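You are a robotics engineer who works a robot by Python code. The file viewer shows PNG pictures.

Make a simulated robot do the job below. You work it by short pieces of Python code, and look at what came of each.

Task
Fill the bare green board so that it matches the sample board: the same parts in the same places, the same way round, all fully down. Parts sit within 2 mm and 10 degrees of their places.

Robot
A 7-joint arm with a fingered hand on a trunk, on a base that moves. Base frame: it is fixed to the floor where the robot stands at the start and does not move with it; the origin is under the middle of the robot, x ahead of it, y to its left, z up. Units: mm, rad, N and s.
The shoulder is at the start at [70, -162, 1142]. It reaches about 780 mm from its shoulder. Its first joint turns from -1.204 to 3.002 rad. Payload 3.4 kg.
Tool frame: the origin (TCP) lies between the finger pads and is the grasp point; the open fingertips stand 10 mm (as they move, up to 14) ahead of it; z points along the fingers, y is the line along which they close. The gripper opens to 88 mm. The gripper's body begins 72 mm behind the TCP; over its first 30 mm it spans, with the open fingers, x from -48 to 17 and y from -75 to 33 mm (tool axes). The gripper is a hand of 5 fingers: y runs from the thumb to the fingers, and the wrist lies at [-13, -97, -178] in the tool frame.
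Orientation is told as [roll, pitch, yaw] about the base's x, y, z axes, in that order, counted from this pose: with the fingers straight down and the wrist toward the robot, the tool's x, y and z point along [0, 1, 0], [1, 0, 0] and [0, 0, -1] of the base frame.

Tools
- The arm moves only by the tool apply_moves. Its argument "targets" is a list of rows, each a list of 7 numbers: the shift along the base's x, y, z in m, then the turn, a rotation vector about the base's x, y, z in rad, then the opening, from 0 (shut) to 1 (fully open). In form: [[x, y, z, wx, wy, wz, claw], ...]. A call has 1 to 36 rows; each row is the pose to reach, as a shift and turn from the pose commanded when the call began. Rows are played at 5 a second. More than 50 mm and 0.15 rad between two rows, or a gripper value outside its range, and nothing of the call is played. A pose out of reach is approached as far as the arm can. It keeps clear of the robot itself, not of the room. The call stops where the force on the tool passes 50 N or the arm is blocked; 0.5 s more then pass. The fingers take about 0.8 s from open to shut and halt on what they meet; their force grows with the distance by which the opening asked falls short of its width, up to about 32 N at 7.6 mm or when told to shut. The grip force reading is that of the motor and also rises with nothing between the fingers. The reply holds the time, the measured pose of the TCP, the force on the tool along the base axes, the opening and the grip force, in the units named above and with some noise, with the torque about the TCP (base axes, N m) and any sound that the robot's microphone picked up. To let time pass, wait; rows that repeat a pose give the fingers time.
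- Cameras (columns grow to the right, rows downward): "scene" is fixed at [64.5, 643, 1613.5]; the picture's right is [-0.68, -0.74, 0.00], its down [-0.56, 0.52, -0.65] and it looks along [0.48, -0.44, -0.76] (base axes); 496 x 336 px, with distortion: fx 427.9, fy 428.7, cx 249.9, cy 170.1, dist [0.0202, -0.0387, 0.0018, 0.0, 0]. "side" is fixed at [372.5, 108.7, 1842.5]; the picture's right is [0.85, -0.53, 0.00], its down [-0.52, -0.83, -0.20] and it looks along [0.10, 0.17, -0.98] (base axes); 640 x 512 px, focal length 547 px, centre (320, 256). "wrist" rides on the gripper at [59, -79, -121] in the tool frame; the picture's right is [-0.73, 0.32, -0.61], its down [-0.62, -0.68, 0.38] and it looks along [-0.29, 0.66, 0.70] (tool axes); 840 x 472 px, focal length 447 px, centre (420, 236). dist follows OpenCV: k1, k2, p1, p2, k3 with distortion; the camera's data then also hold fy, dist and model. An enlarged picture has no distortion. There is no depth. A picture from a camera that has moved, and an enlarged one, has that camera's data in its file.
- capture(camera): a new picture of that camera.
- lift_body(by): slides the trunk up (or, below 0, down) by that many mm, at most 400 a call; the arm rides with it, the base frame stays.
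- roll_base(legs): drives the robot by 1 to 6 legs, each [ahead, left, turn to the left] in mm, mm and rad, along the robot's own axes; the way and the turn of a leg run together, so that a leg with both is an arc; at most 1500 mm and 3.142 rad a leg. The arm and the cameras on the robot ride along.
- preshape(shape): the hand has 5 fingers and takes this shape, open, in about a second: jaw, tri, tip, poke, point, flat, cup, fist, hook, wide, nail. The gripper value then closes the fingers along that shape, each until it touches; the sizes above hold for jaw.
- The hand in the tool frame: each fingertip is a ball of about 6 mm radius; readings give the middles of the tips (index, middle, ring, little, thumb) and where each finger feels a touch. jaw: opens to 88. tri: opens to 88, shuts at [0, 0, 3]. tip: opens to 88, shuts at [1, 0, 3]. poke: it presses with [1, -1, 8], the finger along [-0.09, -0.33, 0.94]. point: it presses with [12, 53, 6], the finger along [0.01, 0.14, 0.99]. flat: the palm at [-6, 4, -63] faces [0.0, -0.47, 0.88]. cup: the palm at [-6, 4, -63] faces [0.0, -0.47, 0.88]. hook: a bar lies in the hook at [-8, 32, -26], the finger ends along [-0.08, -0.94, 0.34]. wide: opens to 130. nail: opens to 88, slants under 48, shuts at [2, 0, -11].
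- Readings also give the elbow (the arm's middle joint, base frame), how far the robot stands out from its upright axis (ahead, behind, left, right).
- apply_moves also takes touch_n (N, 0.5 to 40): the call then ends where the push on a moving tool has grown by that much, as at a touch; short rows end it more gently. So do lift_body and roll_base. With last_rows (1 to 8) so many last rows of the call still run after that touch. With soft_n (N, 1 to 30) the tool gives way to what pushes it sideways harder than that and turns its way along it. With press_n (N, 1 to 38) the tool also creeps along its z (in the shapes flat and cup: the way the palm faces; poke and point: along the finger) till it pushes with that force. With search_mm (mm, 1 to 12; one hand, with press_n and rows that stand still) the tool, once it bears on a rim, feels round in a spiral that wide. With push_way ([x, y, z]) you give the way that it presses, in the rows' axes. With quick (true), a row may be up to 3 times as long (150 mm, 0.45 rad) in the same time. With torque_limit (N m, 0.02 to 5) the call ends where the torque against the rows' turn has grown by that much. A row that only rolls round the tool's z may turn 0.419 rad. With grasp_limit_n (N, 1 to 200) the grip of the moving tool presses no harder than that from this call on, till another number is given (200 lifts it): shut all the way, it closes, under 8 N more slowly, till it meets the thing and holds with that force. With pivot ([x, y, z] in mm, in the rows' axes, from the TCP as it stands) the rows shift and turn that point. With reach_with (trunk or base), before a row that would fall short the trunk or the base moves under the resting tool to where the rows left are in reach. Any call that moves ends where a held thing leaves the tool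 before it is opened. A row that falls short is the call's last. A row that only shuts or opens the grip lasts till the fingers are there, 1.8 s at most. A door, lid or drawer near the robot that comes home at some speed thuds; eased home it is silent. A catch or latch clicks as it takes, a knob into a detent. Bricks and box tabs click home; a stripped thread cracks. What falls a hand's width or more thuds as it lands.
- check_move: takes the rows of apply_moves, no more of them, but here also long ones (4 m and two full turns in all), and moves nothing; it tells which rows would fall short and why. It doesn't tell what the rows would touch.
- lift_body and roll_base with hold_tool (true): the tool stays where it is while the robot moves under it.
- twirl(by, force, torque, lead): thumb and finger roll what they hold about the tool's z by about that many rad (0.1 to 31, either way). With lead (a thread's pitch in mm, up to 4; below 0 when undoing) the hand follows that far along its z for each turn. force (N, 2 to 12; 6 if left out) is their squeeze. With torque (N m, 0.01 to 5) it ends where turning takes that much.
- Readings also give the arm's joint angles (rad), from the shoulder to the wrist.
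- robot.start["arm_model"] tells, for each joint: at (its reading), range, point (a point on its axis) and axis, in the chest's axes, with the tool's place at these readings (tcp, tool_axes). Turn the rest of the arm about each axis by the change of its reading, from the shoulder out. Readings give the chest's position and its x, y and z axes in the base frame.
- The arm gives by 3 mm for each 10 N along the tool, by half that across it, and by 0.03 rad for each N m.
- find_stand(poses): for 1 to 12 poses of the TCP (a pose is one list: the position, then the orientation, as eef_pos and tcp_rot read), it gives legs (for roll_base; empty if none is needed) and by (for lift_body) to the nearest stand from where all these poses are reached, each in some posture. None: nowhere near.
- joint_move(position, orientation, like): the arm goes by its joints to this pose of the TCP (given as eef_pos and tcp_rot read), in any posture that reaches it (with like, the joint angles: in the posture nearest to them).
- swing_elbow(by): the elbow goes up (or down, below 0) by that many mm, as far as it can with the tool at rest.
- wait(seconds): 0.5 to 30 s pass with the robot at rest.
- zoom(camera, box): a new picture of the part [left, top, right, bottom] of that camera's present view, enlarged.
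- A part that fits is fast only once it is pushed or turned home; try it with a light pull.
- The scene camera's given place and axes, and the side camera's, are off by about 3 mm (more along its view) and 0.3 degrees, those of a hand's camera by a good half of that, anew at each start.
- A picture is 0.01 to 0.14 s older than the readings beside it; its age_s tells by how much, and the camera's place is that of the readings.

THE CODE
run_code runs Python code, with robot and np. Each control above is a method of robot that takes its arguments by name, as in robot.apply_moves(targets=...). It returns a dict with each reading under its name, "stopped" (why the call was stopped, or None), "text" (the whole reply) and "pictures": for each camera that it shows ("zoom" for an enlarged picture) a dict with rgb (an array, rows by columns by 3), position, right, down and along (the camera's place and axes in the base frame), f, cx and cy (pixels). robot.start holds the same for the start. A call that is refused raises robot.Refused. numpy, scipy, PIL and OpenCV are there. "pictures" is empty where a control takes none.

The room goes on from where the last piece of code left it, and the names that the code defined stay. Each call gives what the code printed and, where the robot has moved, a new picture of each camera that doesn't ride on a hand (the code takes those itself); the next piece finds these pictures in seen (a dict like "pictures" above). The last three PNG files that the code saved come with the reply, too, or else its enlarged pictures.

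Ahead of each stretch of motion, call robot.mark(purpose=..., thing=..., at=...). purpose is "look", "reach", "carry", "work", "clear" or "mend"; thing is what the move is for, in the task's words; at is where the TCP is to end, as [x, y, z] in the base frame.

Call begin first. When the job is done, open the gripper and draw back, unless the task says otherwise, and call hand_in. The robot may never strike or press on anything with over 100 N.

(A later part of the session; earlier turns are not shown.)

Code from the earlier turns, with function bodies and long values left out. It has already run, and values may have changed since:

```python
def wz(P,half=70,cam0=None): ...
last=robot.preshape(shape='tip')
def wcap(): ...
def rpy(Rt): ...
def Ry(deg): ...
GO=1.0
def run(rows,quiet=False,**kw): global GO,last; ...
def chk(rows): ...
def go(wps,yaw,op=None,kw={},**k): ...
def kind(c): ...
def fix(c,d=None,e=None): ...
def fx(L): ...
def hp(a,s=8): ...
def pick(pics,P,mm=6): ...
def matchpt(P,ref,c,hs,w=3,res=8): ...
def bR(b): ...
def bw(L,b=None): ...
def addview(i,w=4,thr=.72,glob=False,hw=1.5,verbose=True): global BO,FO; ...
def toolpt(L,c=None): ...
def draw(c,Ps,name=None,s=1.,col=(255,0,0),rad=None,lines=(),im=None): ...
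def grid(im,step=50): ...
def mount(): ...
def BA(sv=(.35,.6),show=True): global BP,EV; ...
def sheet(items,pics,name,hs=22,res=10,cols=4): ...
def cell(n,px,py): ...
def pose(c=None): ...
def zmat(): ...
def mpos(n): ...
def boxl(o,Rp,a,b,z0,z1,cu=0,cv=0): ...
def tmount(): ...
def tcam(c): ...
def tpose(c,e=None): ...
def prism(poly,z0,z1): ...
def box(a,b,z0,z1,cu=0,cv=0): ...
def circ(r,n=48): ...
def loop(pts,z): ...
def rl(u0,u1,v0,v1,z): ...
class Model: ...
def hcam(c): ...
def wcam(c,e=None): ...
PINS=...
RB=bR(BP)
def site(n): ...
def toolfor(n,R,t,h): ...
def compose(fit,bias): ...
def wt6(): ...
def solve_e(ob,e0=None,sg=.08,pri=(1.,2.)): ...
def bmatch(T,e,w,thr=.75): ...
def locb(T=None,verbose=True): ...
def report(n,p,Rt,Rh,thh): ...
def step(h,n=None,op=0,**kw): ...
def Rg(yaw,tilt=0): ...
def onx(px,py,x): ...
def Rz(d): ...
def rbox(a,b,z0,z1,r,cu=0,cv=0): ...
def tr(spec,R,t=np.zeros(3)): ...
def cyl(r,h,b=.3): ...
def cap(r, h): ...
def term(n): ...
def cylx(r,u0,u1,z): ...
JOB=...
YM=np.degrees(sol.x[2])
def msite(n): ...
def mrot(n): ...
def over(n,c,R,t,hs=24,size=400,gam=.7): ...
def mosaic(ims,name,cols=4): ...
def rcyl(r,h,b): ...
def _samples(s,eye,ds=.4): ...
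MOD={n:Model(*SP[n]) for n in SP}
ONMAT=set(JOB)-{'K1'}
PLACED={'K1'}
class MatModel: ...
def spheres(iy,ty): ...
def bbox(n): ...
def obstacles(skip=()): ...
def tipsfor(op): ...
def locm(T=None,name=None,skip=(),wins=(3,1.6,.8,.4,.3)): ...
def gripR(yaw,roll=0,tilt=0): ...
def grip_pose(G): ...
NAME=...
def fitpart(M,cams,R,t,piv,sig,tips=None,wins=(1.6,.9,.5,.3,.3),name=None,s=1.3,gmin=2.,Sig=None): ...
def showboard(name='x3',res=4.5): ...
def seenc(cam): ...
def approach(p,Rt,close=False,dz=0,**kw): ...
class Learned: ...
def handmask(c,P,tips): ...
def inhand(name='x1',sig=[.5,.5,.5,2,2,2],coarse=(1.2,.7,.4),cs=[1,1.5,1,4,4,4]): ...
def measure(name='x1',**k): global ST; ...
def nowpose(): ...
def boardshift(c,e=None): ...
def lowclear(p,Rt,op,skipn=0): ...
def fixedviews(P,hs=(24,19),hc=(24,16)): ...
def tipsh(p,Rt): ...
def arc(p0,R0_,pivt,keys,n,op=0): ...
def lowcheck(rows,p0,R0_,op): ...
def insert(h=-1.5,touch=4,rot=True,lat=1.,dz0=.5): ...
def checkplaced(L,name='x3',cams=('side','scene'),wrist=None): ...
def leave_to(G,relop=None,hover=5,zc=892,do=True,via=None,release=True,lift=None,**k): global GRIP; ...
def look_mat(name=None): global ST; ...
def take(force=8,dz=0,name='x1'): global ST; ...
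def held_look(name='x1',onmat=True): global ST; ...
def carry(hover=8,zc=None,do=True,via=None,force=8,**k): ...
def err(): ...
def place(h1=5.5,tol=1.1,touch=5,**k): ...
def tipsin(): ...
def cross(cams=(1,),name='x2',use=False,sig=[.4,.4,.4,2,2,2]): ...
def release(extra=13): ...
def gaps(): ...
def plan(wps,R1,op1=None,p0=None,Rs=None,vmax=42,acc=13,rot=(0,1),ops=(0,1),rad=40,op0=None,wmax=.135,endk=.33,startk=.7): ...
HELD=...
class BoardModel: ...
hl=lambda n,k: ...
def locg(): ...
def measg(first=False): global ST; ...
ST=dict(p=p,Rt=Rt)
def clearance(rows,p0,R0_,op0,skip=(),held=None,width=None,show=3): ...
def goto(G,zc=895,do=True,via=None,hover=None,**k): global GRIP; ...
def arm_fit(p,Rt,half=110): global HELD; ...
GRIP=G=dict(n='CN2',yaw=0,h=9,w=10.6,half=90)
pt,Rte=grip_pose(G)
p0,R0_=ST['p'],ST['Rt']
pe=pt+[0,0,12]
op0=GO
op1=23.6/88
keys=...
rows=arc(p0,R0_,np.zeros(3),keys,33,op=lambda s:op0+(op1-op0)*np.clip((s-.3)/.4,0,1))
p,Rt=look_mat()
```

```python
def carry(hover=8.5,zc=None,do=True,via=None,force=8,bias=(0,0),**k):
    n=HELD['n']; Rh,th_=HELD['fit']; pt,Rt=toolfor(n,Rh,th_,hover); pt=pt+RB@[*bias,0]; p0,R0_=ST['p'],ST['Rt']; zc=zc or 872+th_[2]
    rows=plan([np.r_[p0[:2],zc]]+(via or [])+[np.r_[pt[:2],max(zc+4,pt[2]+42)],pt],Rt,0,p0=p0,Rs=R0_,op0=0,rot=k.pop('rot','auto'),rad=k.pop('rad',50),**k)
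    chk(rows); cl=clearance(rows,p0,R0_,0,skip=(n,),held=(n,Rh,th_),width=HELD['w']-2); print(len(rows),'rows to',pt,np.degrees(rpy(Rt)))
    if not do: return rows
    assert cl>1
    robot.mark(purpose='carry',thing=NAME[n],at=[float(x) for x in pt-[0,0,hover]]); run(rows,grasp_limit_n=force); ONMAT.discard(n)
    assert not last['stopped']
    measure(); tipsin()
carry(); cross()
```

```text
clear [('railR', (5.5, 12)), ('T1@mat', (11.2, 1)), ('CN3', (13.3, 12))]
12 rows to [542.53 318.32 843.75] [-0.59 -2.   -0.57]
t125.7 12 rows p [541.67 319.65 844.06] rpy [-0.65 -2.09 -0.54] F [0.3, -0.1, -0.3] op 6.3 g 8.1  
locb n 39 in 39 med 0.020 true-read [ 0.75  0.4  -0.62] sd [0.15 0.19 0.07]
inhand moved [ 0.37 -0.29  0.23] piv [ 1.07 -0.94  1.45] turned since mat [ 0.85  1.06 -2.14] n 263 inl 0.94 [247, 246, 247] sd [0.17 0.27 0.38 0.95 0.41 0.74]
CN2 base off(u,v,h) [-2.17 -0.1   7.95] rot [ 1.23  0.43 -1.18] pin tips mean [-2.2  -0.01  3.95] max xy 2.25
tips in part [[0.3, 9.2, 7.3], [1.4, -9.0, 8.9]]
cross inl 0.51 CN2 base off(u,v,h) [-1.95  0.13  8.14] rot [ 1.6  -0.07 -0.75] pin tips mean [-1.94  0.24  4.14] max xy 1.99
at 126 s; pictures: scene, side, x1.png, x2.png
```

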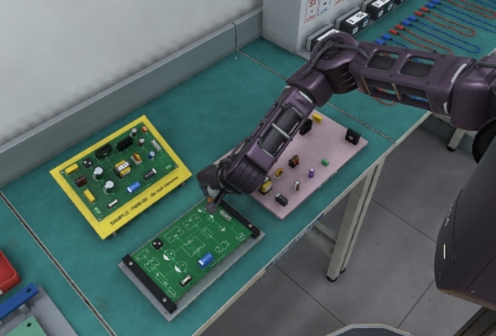

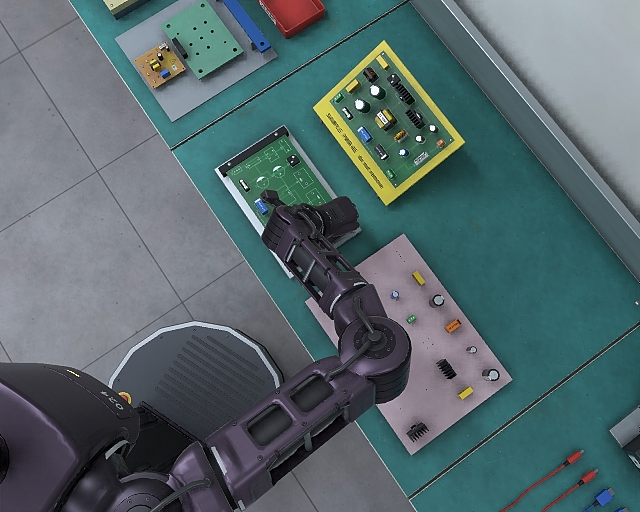

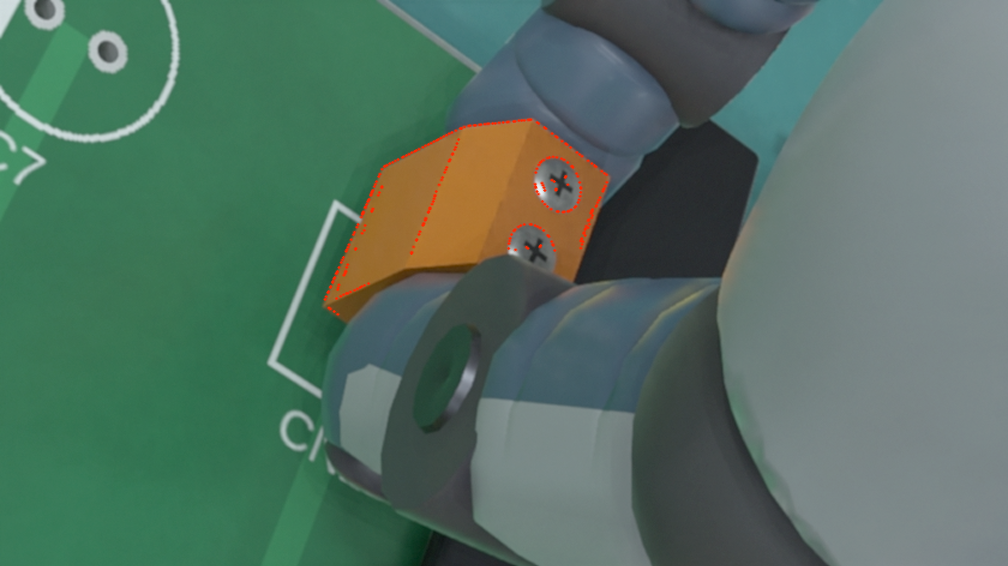

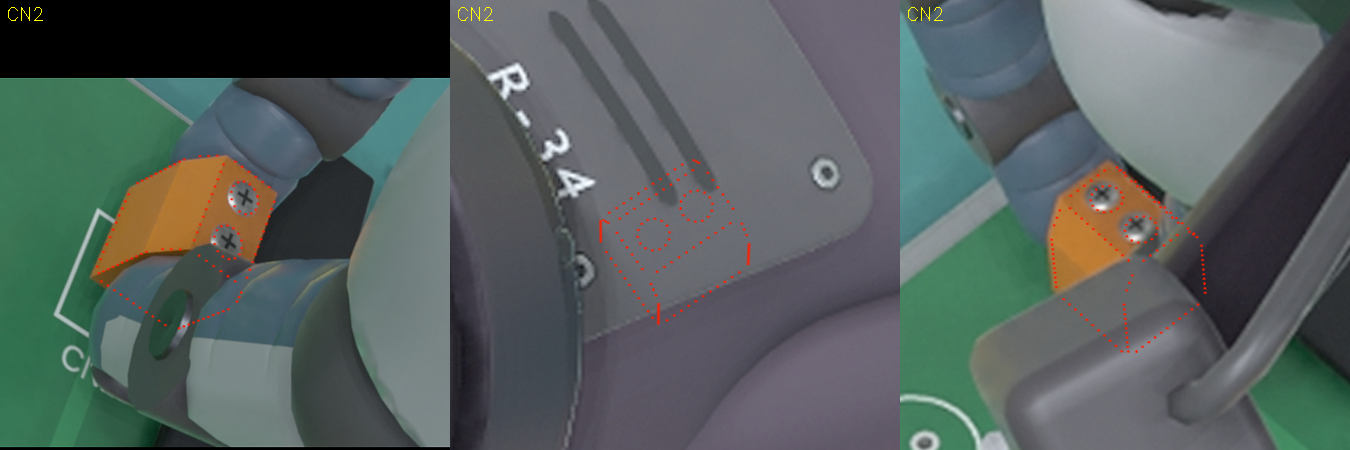

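```python
import inspect
place()
```

```text
t126.6 2 rows p [541.99 318.3  841.97] rpy [-0.9  -0.95  0.48] F [0.9, 0.1, 0.4] op 6.3 g 7.9  
locb n 40 in 40 med 0.017 true-read [ 0.69  0.46 -0.74] sd [0.15 0.19 0.07]
inhand moved [ 0.12 -0.02 -0.02] piv [ 1.18 -0.97  1.43] turned since mat [ 0.93  1.08 -1.27] n 210 inl 0.98 [205, 206, 205] sd [0.17 0.27 0.38 1.05 0.49 1.09]
CN2 base off(u,v,h) [-0.93 -0.16  5.77] rot [-0.01  0.16 -1.05] pin tips mean [-0.94 -0.16  1.77] max xy 1.00
t127.8 5 rows p [541.7  317.02 835.77] rpy [-1.29 -1.29  1.74] F [0.9, 0.0, 4.5] op 6.4 g 7.6  
locb n 39 in 39 med 0.021 true-read [ 0.68  0.03 -0.77] sd [0.14 0.17 0.07]
inhand moved [ 0.24  0.43 -0.25] piv [ 1.42 -0.54  1.17] turned since mat [0.44 2.91 1.1 ] n 237 inl 0.97 [230, 231, 231] sd [0.17 0.27 0.38 0.99 0.44 0.73]
CN2 base off(u,v,h) [ 0.31  0.01 -0.2 ] rot [ 0.81  1.74 -2.1 ] pin tips mean [ 0.19  0.07 -4.2 ] max xy 0.29
at 128 s; pictures: scene, side, x1.png
```

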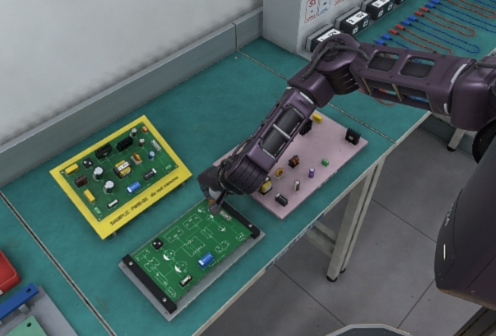

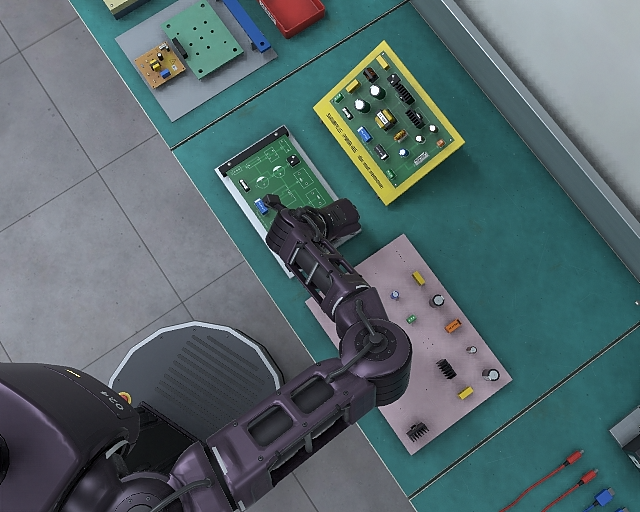

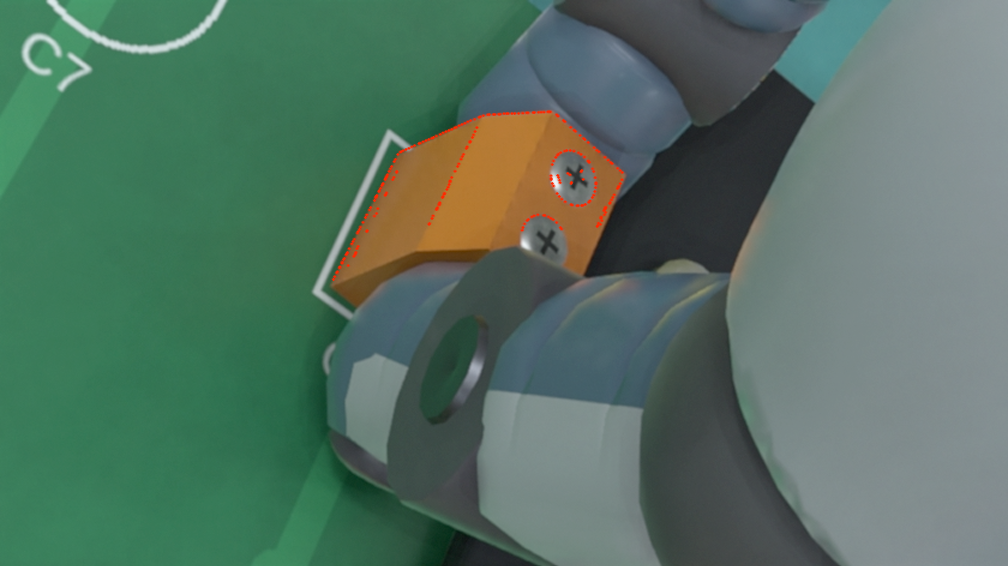

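```python
g=release(13); print(g); assert g>1.5
G=dict(n='CN1',yaw=0,w=15.6,h=9,half=90)
print(JOB['CN1'], bbox('CN1'))
rows=goto(G,do=False); print(len(rows))
```

```text
released: op 28.0 gaps index 10.0 thumb 8.5 touch [[1.7, 21.7, 10.1], None, None, None, [3.5, -24.3, 9.0]] F [1.3, 0.1, 3.5]
8.464638154073988
('G1', 0) (array([-5. , -7.8,  0. ]), array([ 5. ,  7.8, 13.6]))
clear [('railR', (1.0, 1)), ('CN3', (2.9, 1)), ('C2@mat', (10.6, 15))]
at grip clear [('C2@mat', (8.3, 1)), ('L1@mat', (11.2, 1)), ('orange relay', (27.9, 1))]
15
at 130 s; pictures: scene, side
```

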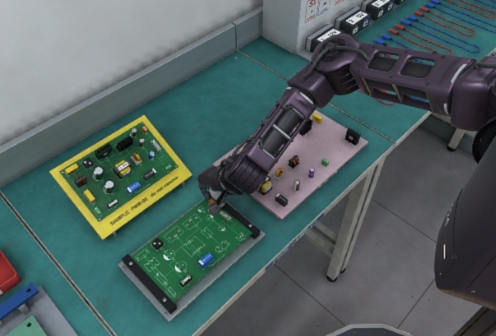

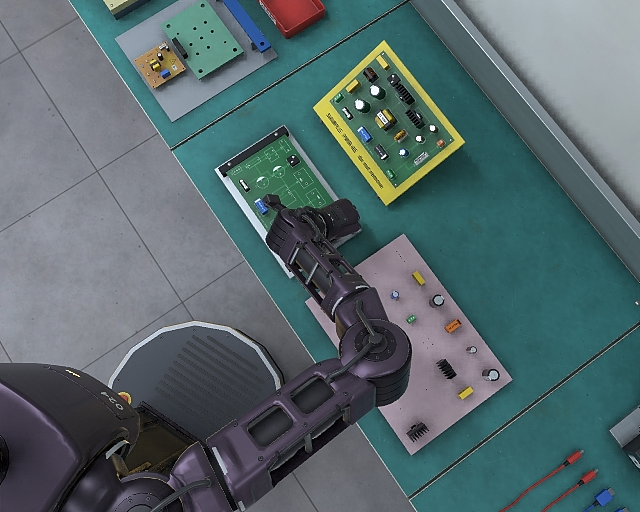

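```python
print(np.round(np.array(rows)*[1000,1000,1000,1,1,1,88],1))
```

```text
[[   0.     0.     4.9    0.     0.     0.    23.6]
 [   0.     0.    16.2    0.     0.     0.    23.6]
 [   0.1   -1.    37.5    0.     0.     0.    23.6]
 [   2.4  -25.1   57.4    0.     0.     0.    23.8]
 [   6.2  -64.7   60.     0.     0.     0.    25.1]
 [  10.  -104.5   60.     0.     0.     0.    26.3]
 [  13.8 -144.3   60.     0.     0.     0.    27.6]
 [  17.4 -181.5   59.9    0.     0.     0.    28.6]
 [  20.  -208.7   55.     0.     0.     0.    28.6]
 [  21.4 -223.8   42.     0.     0.     0.    28.6]
 [  21.7 -226.5   27.6    0.     0.     0.    28.6]
 [  21.7 -226.5   16.7    0.     0.     0.    28.6]
 [  21.7 -226.5    8.7    0.     0.     0.    28.6]
 [  21.7 -226.5    2.9    0.     0.     0.    28.6]
 [  21.7 -226.5   -0.7    0.     0.     0.    28.6]]
at 130 s; pictures: none, as the robot has not moved
```

```python
src=inspect.getsource(goto).replace("hover=None,**k)","hover=None,minc=1.5,**k)").replace("assert cl>1.5","assert cl>minc")
exec(src); GOTO_SRC=src
goto(G,minc=.5)
```

```text
clear [('railR', (1.0, 1)), ('CN3', (2.9, 1)), ('C2@mat', (10.6, 15))]
at grip clear [('C2@mat', (8.3, 1)), ('L1@mat', (11.2, 1)), ('orange relay', (27.9, 1))]
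t130.4 15 rows p [543.33 316.39 834.81] rpy [-1.25 -1.    1.68] F [0.2, 0.4, -0.3] op 21.8 g 0.1 STOP stopped in row 2: the held thing left the tool; the commanded pose is now the measured one
Traceback (most recent call last):
  File "code109", line 3, in <module>
    goto(G,minc=.5)
    ~~~~^^^^^^^^^^^
AssertionError
at 130 s; pictures: scene, side
```

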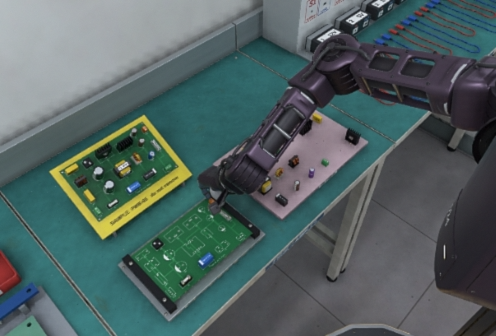

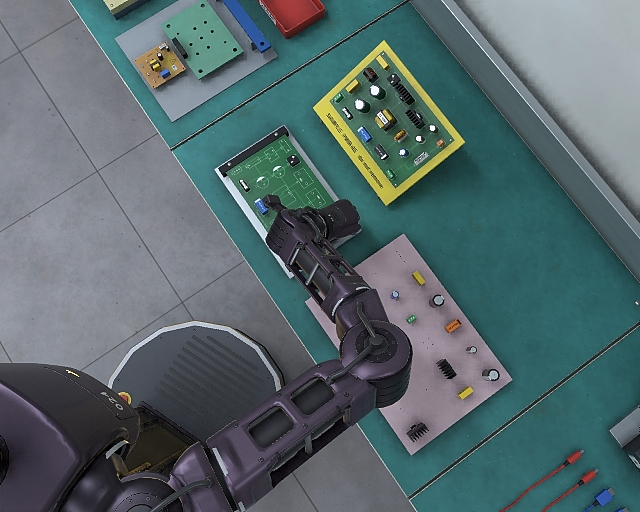

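```python
print(last['text'])
a=wz(site('CN2')+[0,0,6],130)
from PIL import Image
Image.fromarray(a['rgb']).save('x1.png')
print(locb()[1])
```

```text
time_s: 130.4
eef_pos: [541.4, 315.3, 836.3]
tcp_rot: [-0.023, -0.016, 0.03]
ft_force: [0.2, 0.4, -0.3]
moment: [0.0, 0.01, 0.03]
opening: 21.8
grasp_force: 0.1
shape: tip
fingertips: [[-0.3, 18.0, 4.5], [-6.9, -3.2, -41.0], [-21.0, -6.2, -47.2], [-29.8, -7.0, -52.5], [0.2, -18.5, 1.4]]
joint angles: [1.307, 0.499, -1.944, 1.597, 0.59, -1.25, 1.906]
elbow: [432.1, 75.5, 1141.3]
joints allow a turn about the tool's z of: [1.396, -1.222]
trunk travel left (down, up): [-711.0, 229.0]
robot x, y, heading: [-0.3, 186.0, 0.446]
stands out: [582.0, 261.0, 261.0, 360.0]
chest position: [3.0, 185.9, 1224.9]
chest axes: [[0.9026, 0.4304, -0.0011], [-0.4304, 0.9026, 0.0013], [0.0016, -0.0007, 1.0]]
stopped in row 2: the held thing left the tool; the commanded pose is now the measured one
locb n 40 in 40 med 0.018 true-read [-1.38 -0.07  0.36] sd [0.14 0.17 0.07]
[541.95 316.32 835.17]
at 130 s; pictures: x1.png
```

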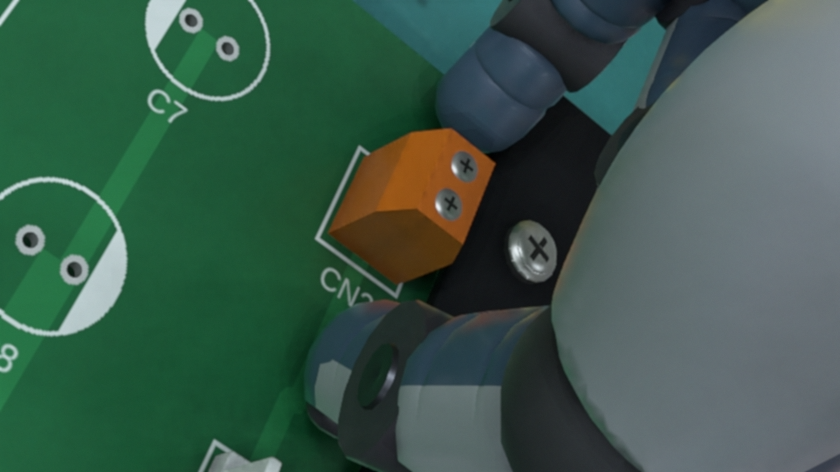

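```python
e,p,Rt,T=locb(); ST=dict(p=p,Rt=Rt)
goto(G,minc=.3)
```

```text
locb n 40 in 40 med 0.018 true-read [-1.38 -0.07  0.36] sd [0.14 0.17 0.07]
clear [('CN3', (0.6, 1)), ('railR', (0.6, 1)), ('C2@mat', (10.6, 15))]
at grip clear [('C2@mat', (8.3, 1)), ('L1@mat', (11.2, 1)), ('orange relay', (27.9, 1))]
t133.7 15 rows p [564.5   88.62 835.13] rpy [-0.12 -0.43  2.79] F [-0.6, 0.3, 0.3] op 27.1 g 0.0  
locm n 856 inl 0.71 true-read [-0.47  1.36  0.67] sd [0.13 0.15 0.12]
to go (tool) [ 0.55 -0.01 13.08] [ 0.09  0.39 -0.01]
model vs map [-0.01  0.04 -0.04] n 257 inl 0.74
at 134 s; pictures: scene, side, x2.png
```

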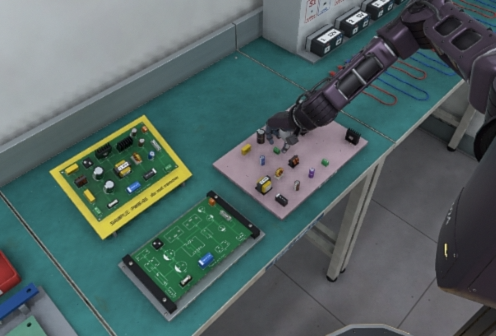

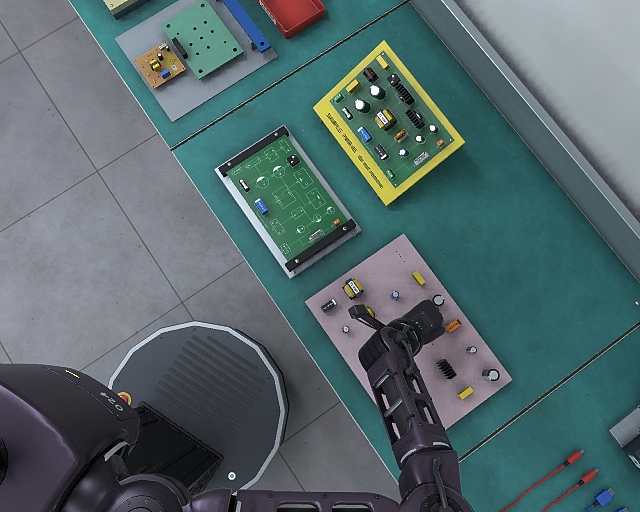

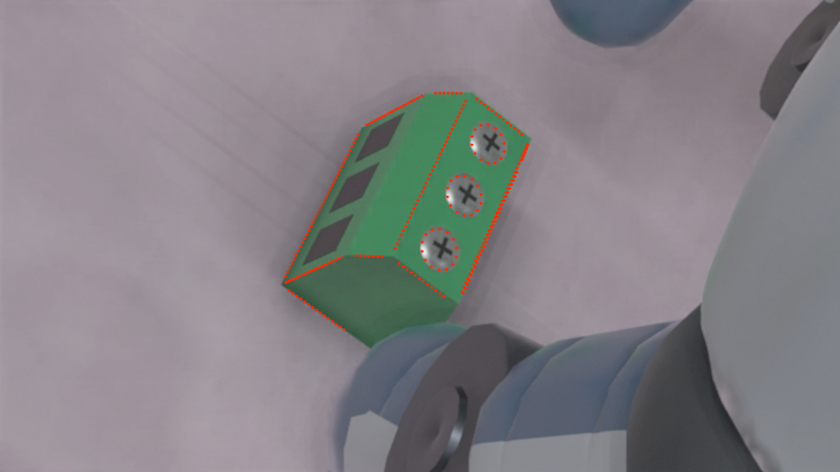

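```python
take(force=8,dz=.3)
```

```text
t136.2 5 rows p [562.77  90.21 822.58] rpy [-0.14  0.26  2.72] F [0.1, 0.3, 0.7] op 14.7 g 7.7  
locm n 688 inl 0.73 true-read [ 1.56  0.44 -0.03] sd [0.13 0.14 0.13]
inhand moved [-0.08  0.3  -0.37] piv [ 0.09 -0.93  1.86] turned since mat [ 0.43  0.06 -0.54] n 441 inl 0.89 [392, 391, 391] sd [0.16 0.24 0.35 0.54 0.34 0.34]
tips in part [[-0.2, 11.4, 8.1], [-0.3, -12.0, 9.0]] touch in part [[0.5, 9.0, 7.1], [0.8, -7.2, 9.3]]
at 136 s; pictures: scene, side, x1.png
```

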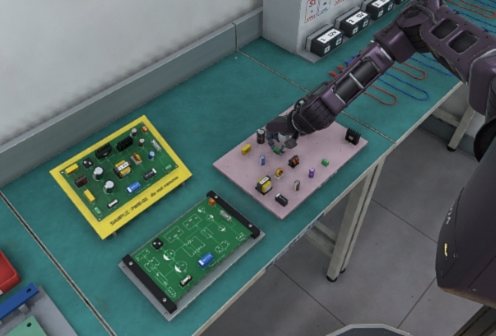

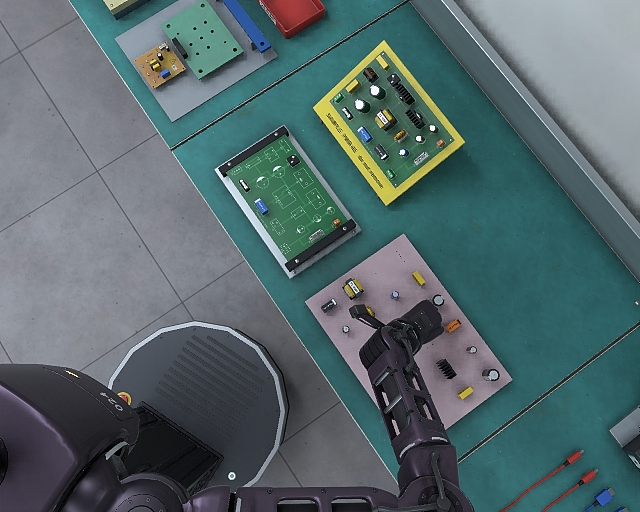

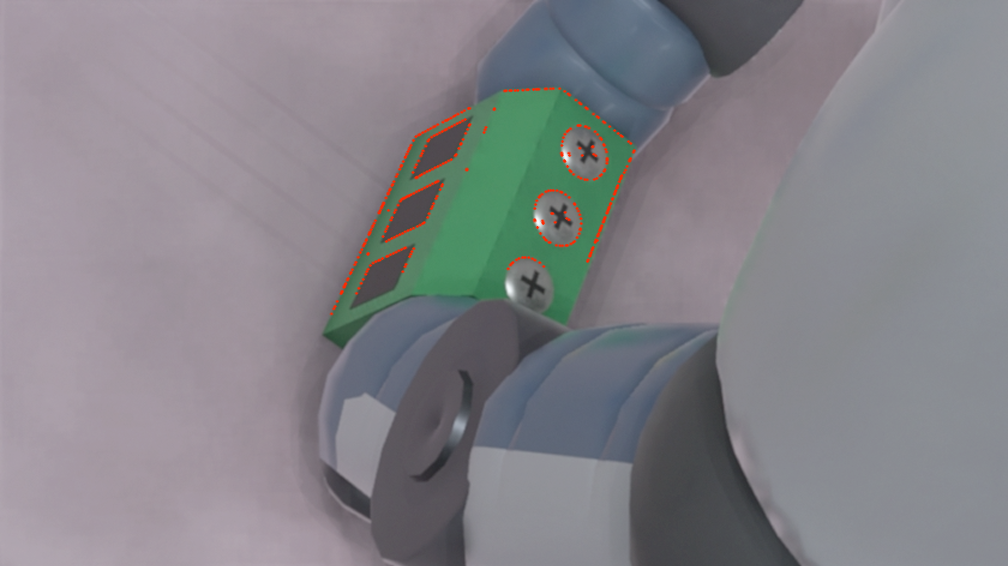

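```python
carry(bias=(1,0))
```

```text
clear [('railL', (6.8, 19)), ('C2@mat', (11.3, 1)), ('F1', (14.8, 19))]
19 rows to [435.47 510.93 844.35] [-0.06 -0.44  2.17]
t140.3 19 rows p [434.73 510.74 843.43] rpy [ 0.13 -0.33  2.04] F [-0.6, -0.1, -0.5] op 13.8 g 8.0  
locb n 18 in 18 med 0.017 true-read [ 0.64  0.71 -0.35] sd [0.26 0.29 0.24]
inhand moved [0.32 0.13 0.01] piv [ 0.41 -0.81  1.87] turned since mat [ 1.98 -0.55 -0.8 ] n 389 inl 0.95 [370, 370, 370] sd [0.16 0.25 0.36 0.6  0.36 0.38]
CN1 base off(u,v,h) [ 0.22 -0.2   7.22] rot [-1.64 -0.42  0.18] pin tips mean [ 0.25 -0.32  3.23] max xy 0.41
tips in part [[0.2, 11.3, 8.5], [0.3, -10.4, 8.2]]
at 140 s; pictures: scene, side, x1.png
```

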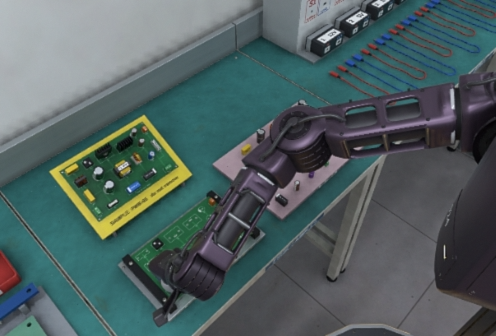

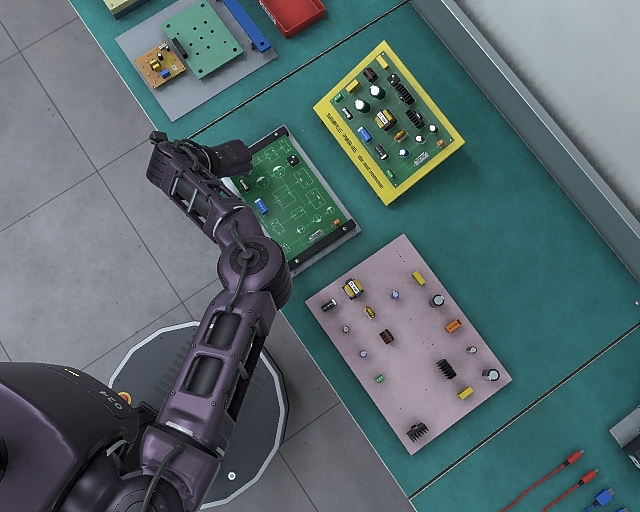

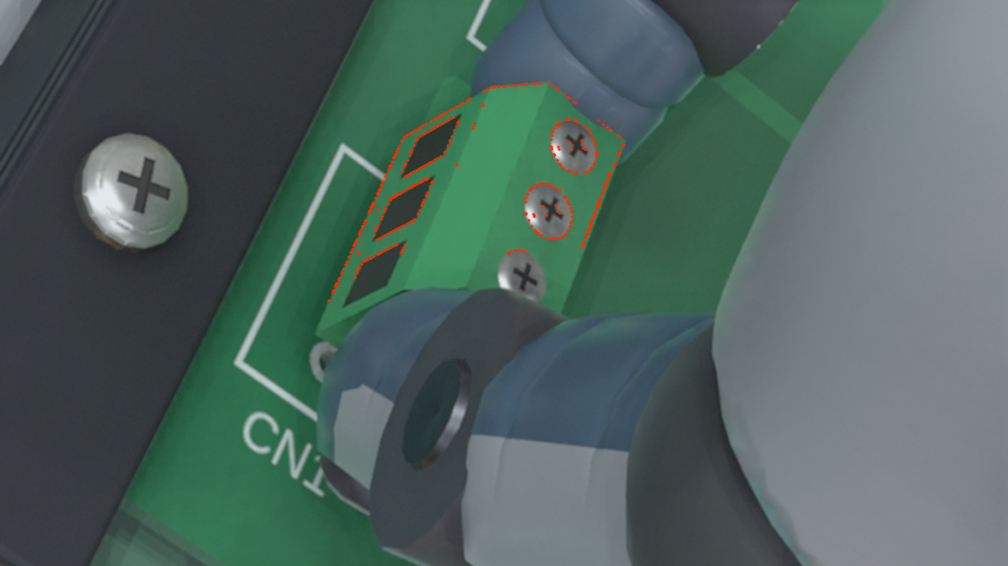

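```python
insert(-1.5,4,dz0=1.2); measure()
```

```text
t142.0 5 rows p [434.81 512.86 840.98] rpy [ 0.55 -2.48  2.07] F [-1.6, -0.2, 1.7] op 13.8 g 7.7 STOP stopped in row 5: the force on the tool changed by as much as was asked; the commanded pose now lies on the row's line, as far along as the tool got
locb n 12 in 12 med 0.016 true-read [ 0.52 -0.07 -1.  ] sd [0.29 0.31 0.32]
inhand moved [-0.11  0.23 -0.29] piv [ 0.3  -0.58  1.58] turned since mat [ 2.73 -0.1  -0.84] n 365 inl 0.98 [359, 358, 357] sd [0.16 0.25 0.36 0.6  0.37 0.4 ]
CN1 base off(u,v,h) [-1.16  0.32  4.39] rot [-0.28  0.45  0.21] pin tips mean [-1.19  0.3   0.39] max xy 1.24
at 142 s; pictures: scene, side, x1.png
```

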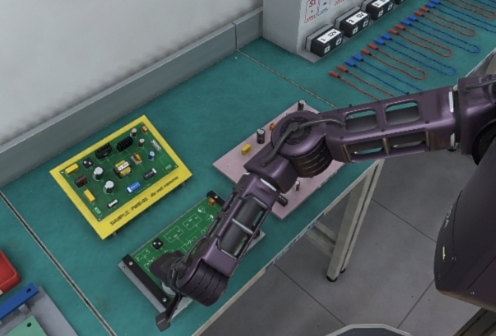

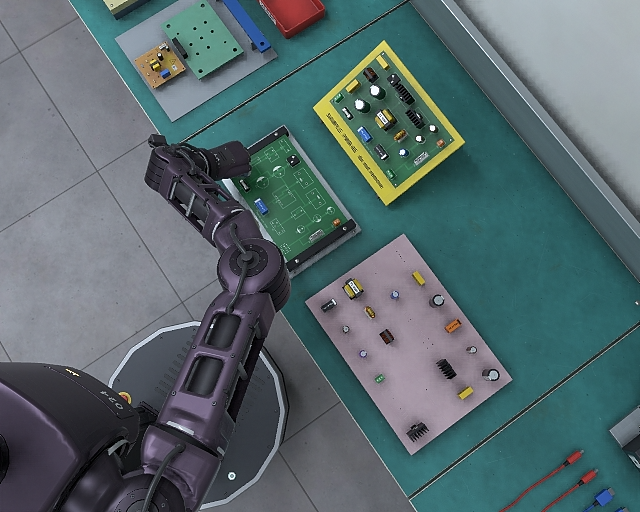

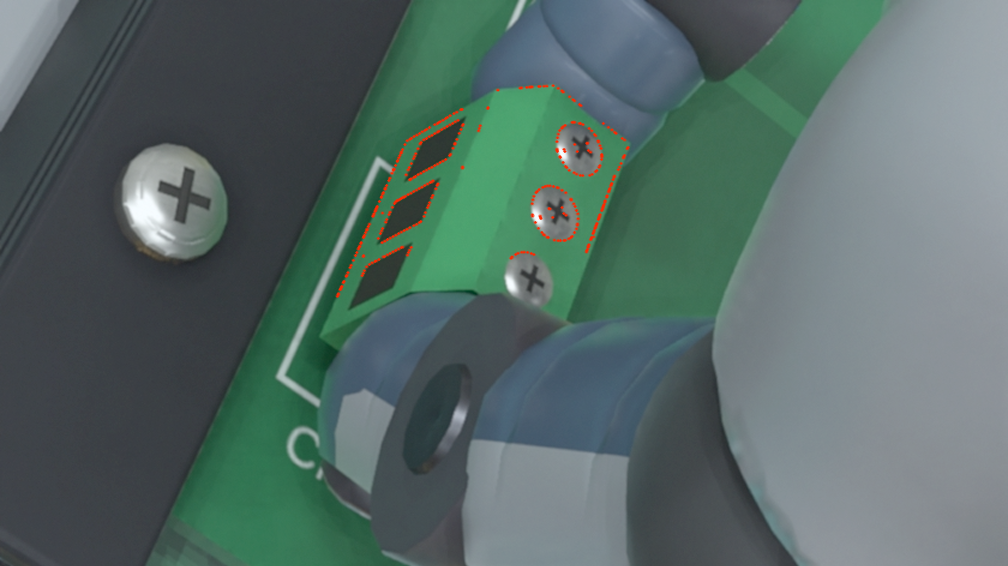

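```python
insert(-1.5,4,dz0=-.4); measure()
```

```text
t143.1 4 rows p [436.17 510.11 835.74] rpy [ 0.19 -2.48  1.81] F [1.0, 0.6, 4.0] op 13.7 g 8.0  
locb n 14 in 14 med 0.017 true-read [-1.28  0.88 -0.21] sd [0.25 0.28 0.31]
inhand moved [ 0.34  0.29 -0.14] piv [ 0.64 -0.29  1.44] turned since mat [ 2.41  0.19 -0.95] n 400 inl 0.98 [393, 232, 393] sd [0.16 0.25 0.35 0.57 0.35 0.36]
CN1 base off(u,v,h) [0.3  0.13 0.1 ] rot [0.07 0.39 0.04] pin tips mean [ 0.27  0.13 -3.9 ] max xy 0.31
at 143 s; pictures: scene, side, x1.png
```

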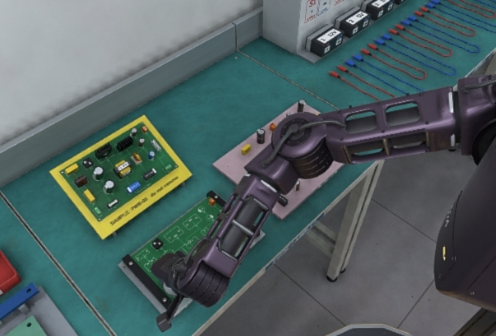

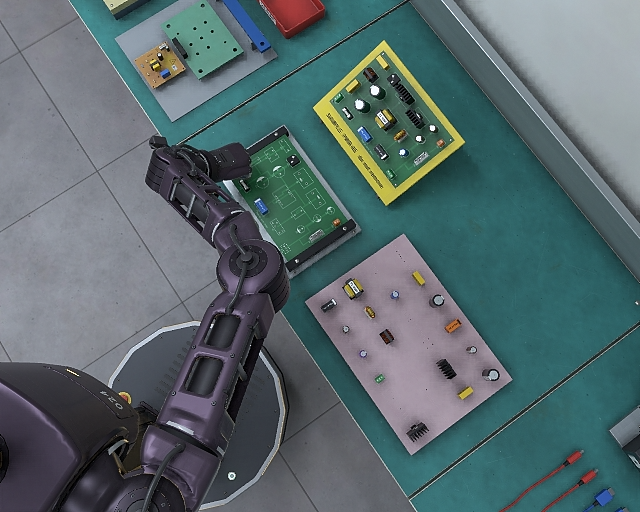

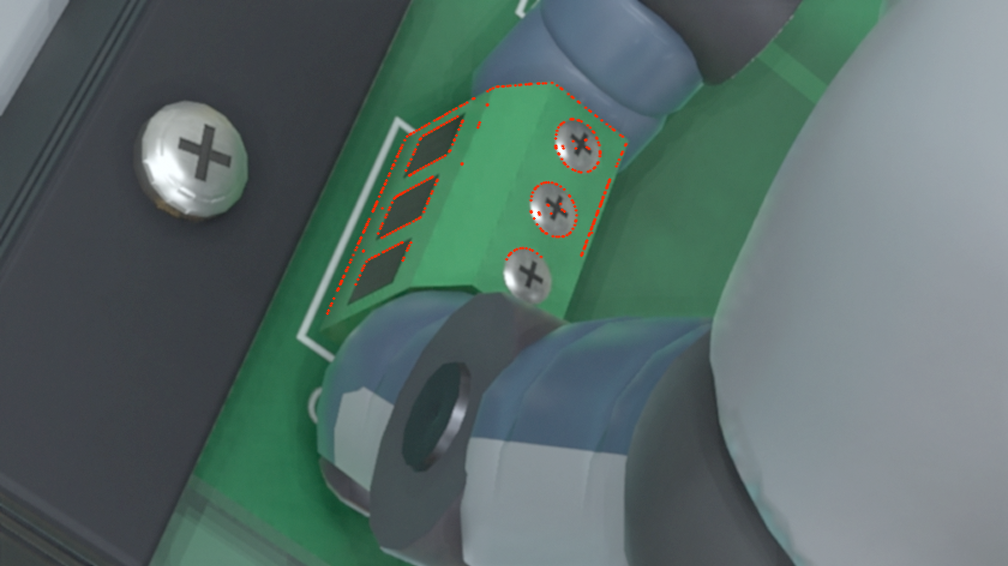

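```python
def release(extra=13,up=1.3):
    n=HELD['n']; robot.mark(purpose='clear',thing=NAME[n],at=[float(x) for x in ST['p']+[0,0,40]])
    run([[0,0,up/1000,0,0,0,(HELD['w']+extra)/88]],quiet=True); PLACED.add(n); return gaps()
g=release(13); assert g>1.5
G=dict(n='CN4',yaw=90,w=10,h=8.8,half=90)
print(JOB['CN4'], bbox('CN4'), PINS['CN4'])
rows=goto(G,do=False); print(len(rows))
```

```text
released: op 17.6 gaps index 1.5 thumb -1.0 touch [None, None, None, None, [2.9, -14.2, 7.8]] F [0.2, 0.2, 0.6]
Traceback (most recent call last):
  File "code116", line 4, in <module>
    g=release(13); assert g>1.5
                          ^^^^^
AssertionError
at 144 s; pictures: scene, side
```

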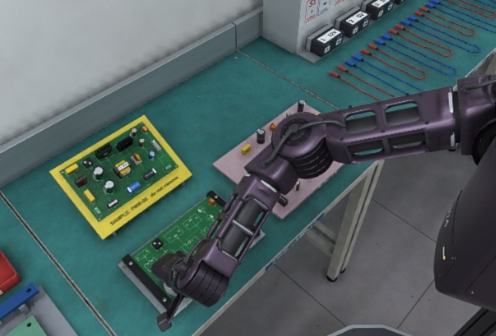

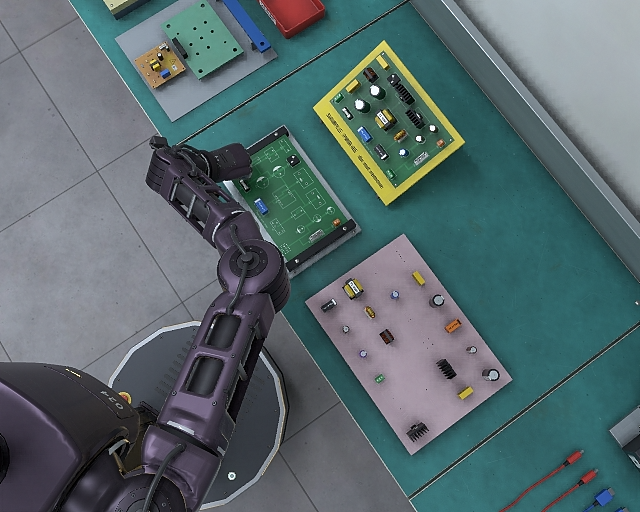

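```python
r=robot.capture(camera='wrist'); print(r['text'])
a=wz(site('CN1')+[0,0,6],130)
Image.fromarray(a['rgb']).save('x1.png')
```

```text
taken
at 144 s; pictures: x1.png
```

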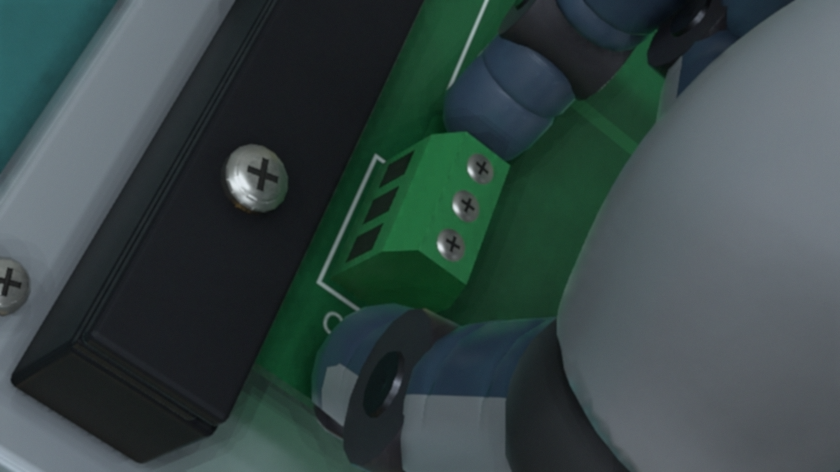

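```python
last=robot.wait(seconds=.5); print(last['fingertips']); g=gaps()
def release(extra=13,up=.5):
    n=HELD['n']; robot.mark(purpose='clear',thing=NAME[n],at=[float(x) for x in ST['p']+[0,0,40]])
    run([[0,0,up/1000,0,0,0,(HELD['w']+extra)/88]],quiet=True); PLACED.add(n); return gaps()
G=dict(n='CN4',yaw=90,w=10,h=8.8,half=90)
print(JOB['CN4'], bbox('CN4'), PINS['CN4'])
e,p,Rt,T=locb(); ST=dict(p=p,Rt=Rt)
rows=goto(G,do=False); print(len(rows))
```

```text
[[0.5, 20.0, 2.9], [-7.5, -2.4, -40.1], [-20.7, -6.0, -49.1], [-30.9, -6.3, -55.1], [-0.3, -21.8, 2.6]]
released: op 29.6 gaps index 6.8 thumb 6.7 touch None F [-0.1, 0.4, -1.0]
('G2', -90) (array([-7.8, -5. ,  0. ]), array([ 7.8,  5. , 13.6])) [(-5, 0), (0, 0), (5, 0)]
locb n 13 in 13 med 0.015 true-read [ 0.46  1.6  -0.02] sd [0.28 0.3  0.3 ]
clear [('railL', (4.3, 1)), ('F1', (15.8, 1)), ('purple', (17.3, 22))]
at grip clear [('purple', (14.5, 1)), ('L1@mat', (23.2, 1)), ('Q1@mat', (58.6, 1))]
22
at 144 s; pictures: scene, side, 1019_zoom.png, 1020_zoom.png, 1021_zoom.png
```

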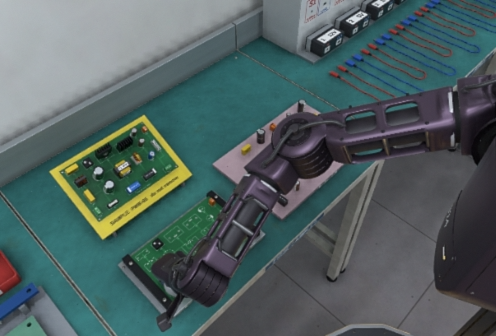

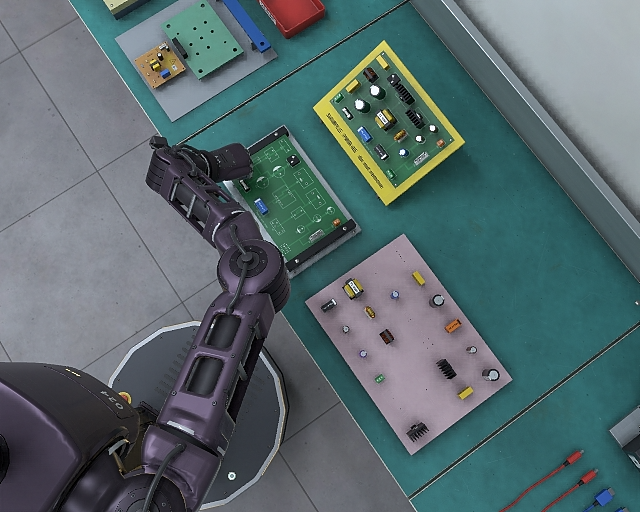

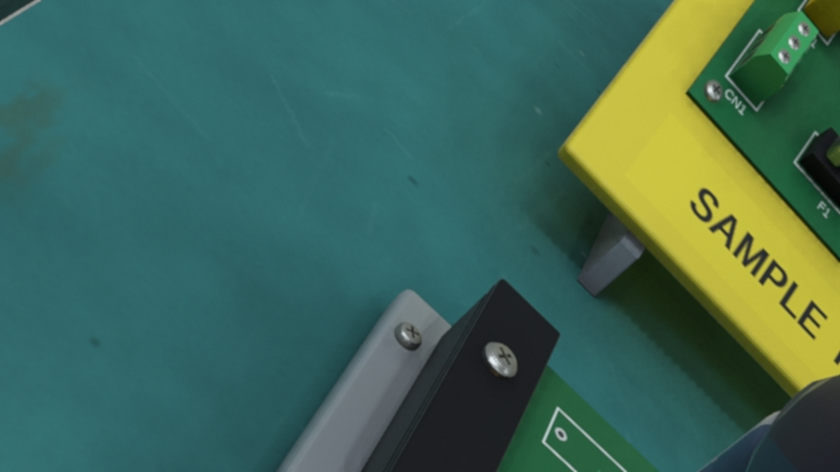

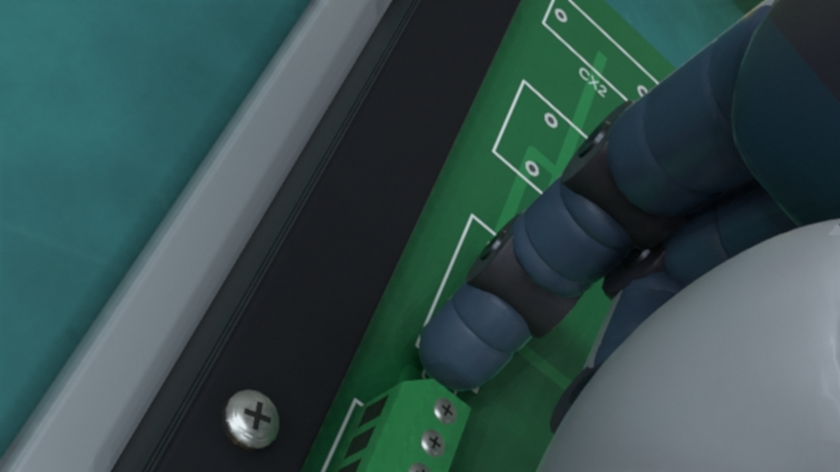

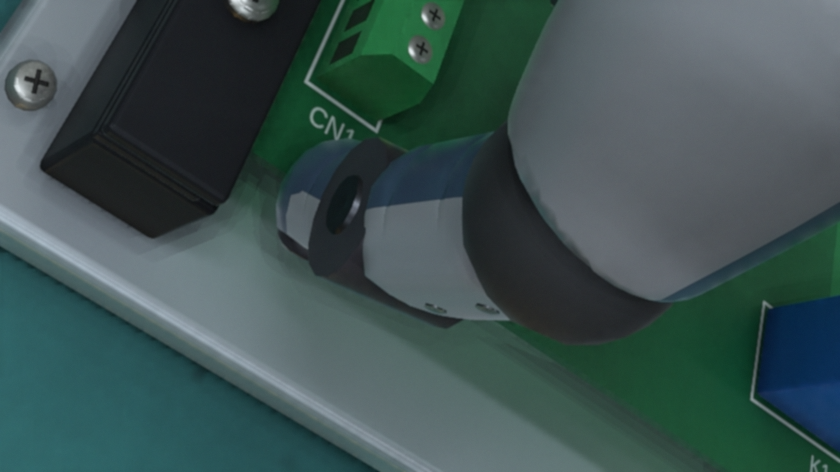

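```python
r=robot.zoom(camera='wrist',box=[470,0,610,79])
c=wcap(); Image.fromarray(c['rgb']).save('x1.png')
print(MOD['CN4'].__dict__.keys() if hasattr(MOD['CN4'],'__dict__') else MOD['CN4'])
```

```text
dict_keys(['eq', 'E', 'dec', 'A', 'B', 'N1', 'N2'])
at 144 s; pictures: x1.png
```

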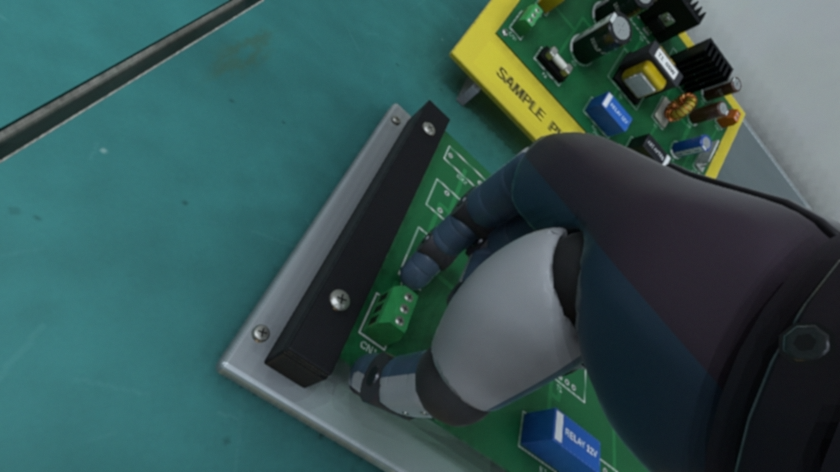

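```python
r=robot.zoom(camera='wrist',box=[465,0,605,79]); Image.fromarray(r['pictures']['zoom']['rgb']).save('x1.png')
print(np.round(np.unique(np.r_[MOD['CN4'].A,MOD['CN4'].B][np.abs(np.r_[MOD['CN4'].A,MOD['CN4'].B][:,0])>7.7][:,1:],axis=0),1))
```

```text
[[-5.   0. ]
 [-5.  10. ]
 [-5.   0. ]
 [-5.  10. ]
 [-3.2 13.6]
 [-3.2 13.6]
 [ 3.2 13.6]
 [ 3.2 13.6]
 [ 5.   0. ]
 [ 5.  10. ]
 [ 5.   0. ]
 [ 5.  10. ]]
at 144 s; pictures: x1.png
```

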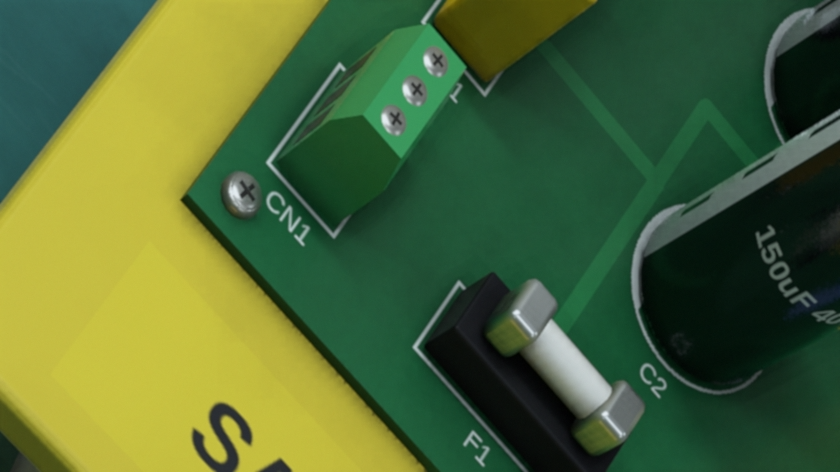

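```python
G=dict(n='CN4',yaw=90,w=10,h=8.3,half=90)
goto(G)
```

```text
clear [('railL', (4.3, 1)), ('F1', (15.8, 1)), ('purple', (17.3, 22))]
at grip clear [('purple', (14.4, 1)), ('L1@mat', (23.0, 1)), ('Q1@mat', (58.4, 1))]
t149.2 22 rows p [452.49  33.4  834.57] rpy [-0.3  -0.19 92.99] F [0.1, 0.4, 0.3] op 23.0 g 0.1  
locm n 287 inl 0.56 true-read [-0.7   0.19 -0.03] sd [0.32 0.15 0.43]
to go (tool) [-2.17 -1.35 12.52] [-0.23  0.25 -0.18]
model vs map [ 0.02 -0.   -0.05] n 189 inl 0.79
at 149 s; pictures: scene, side, x2.png
```

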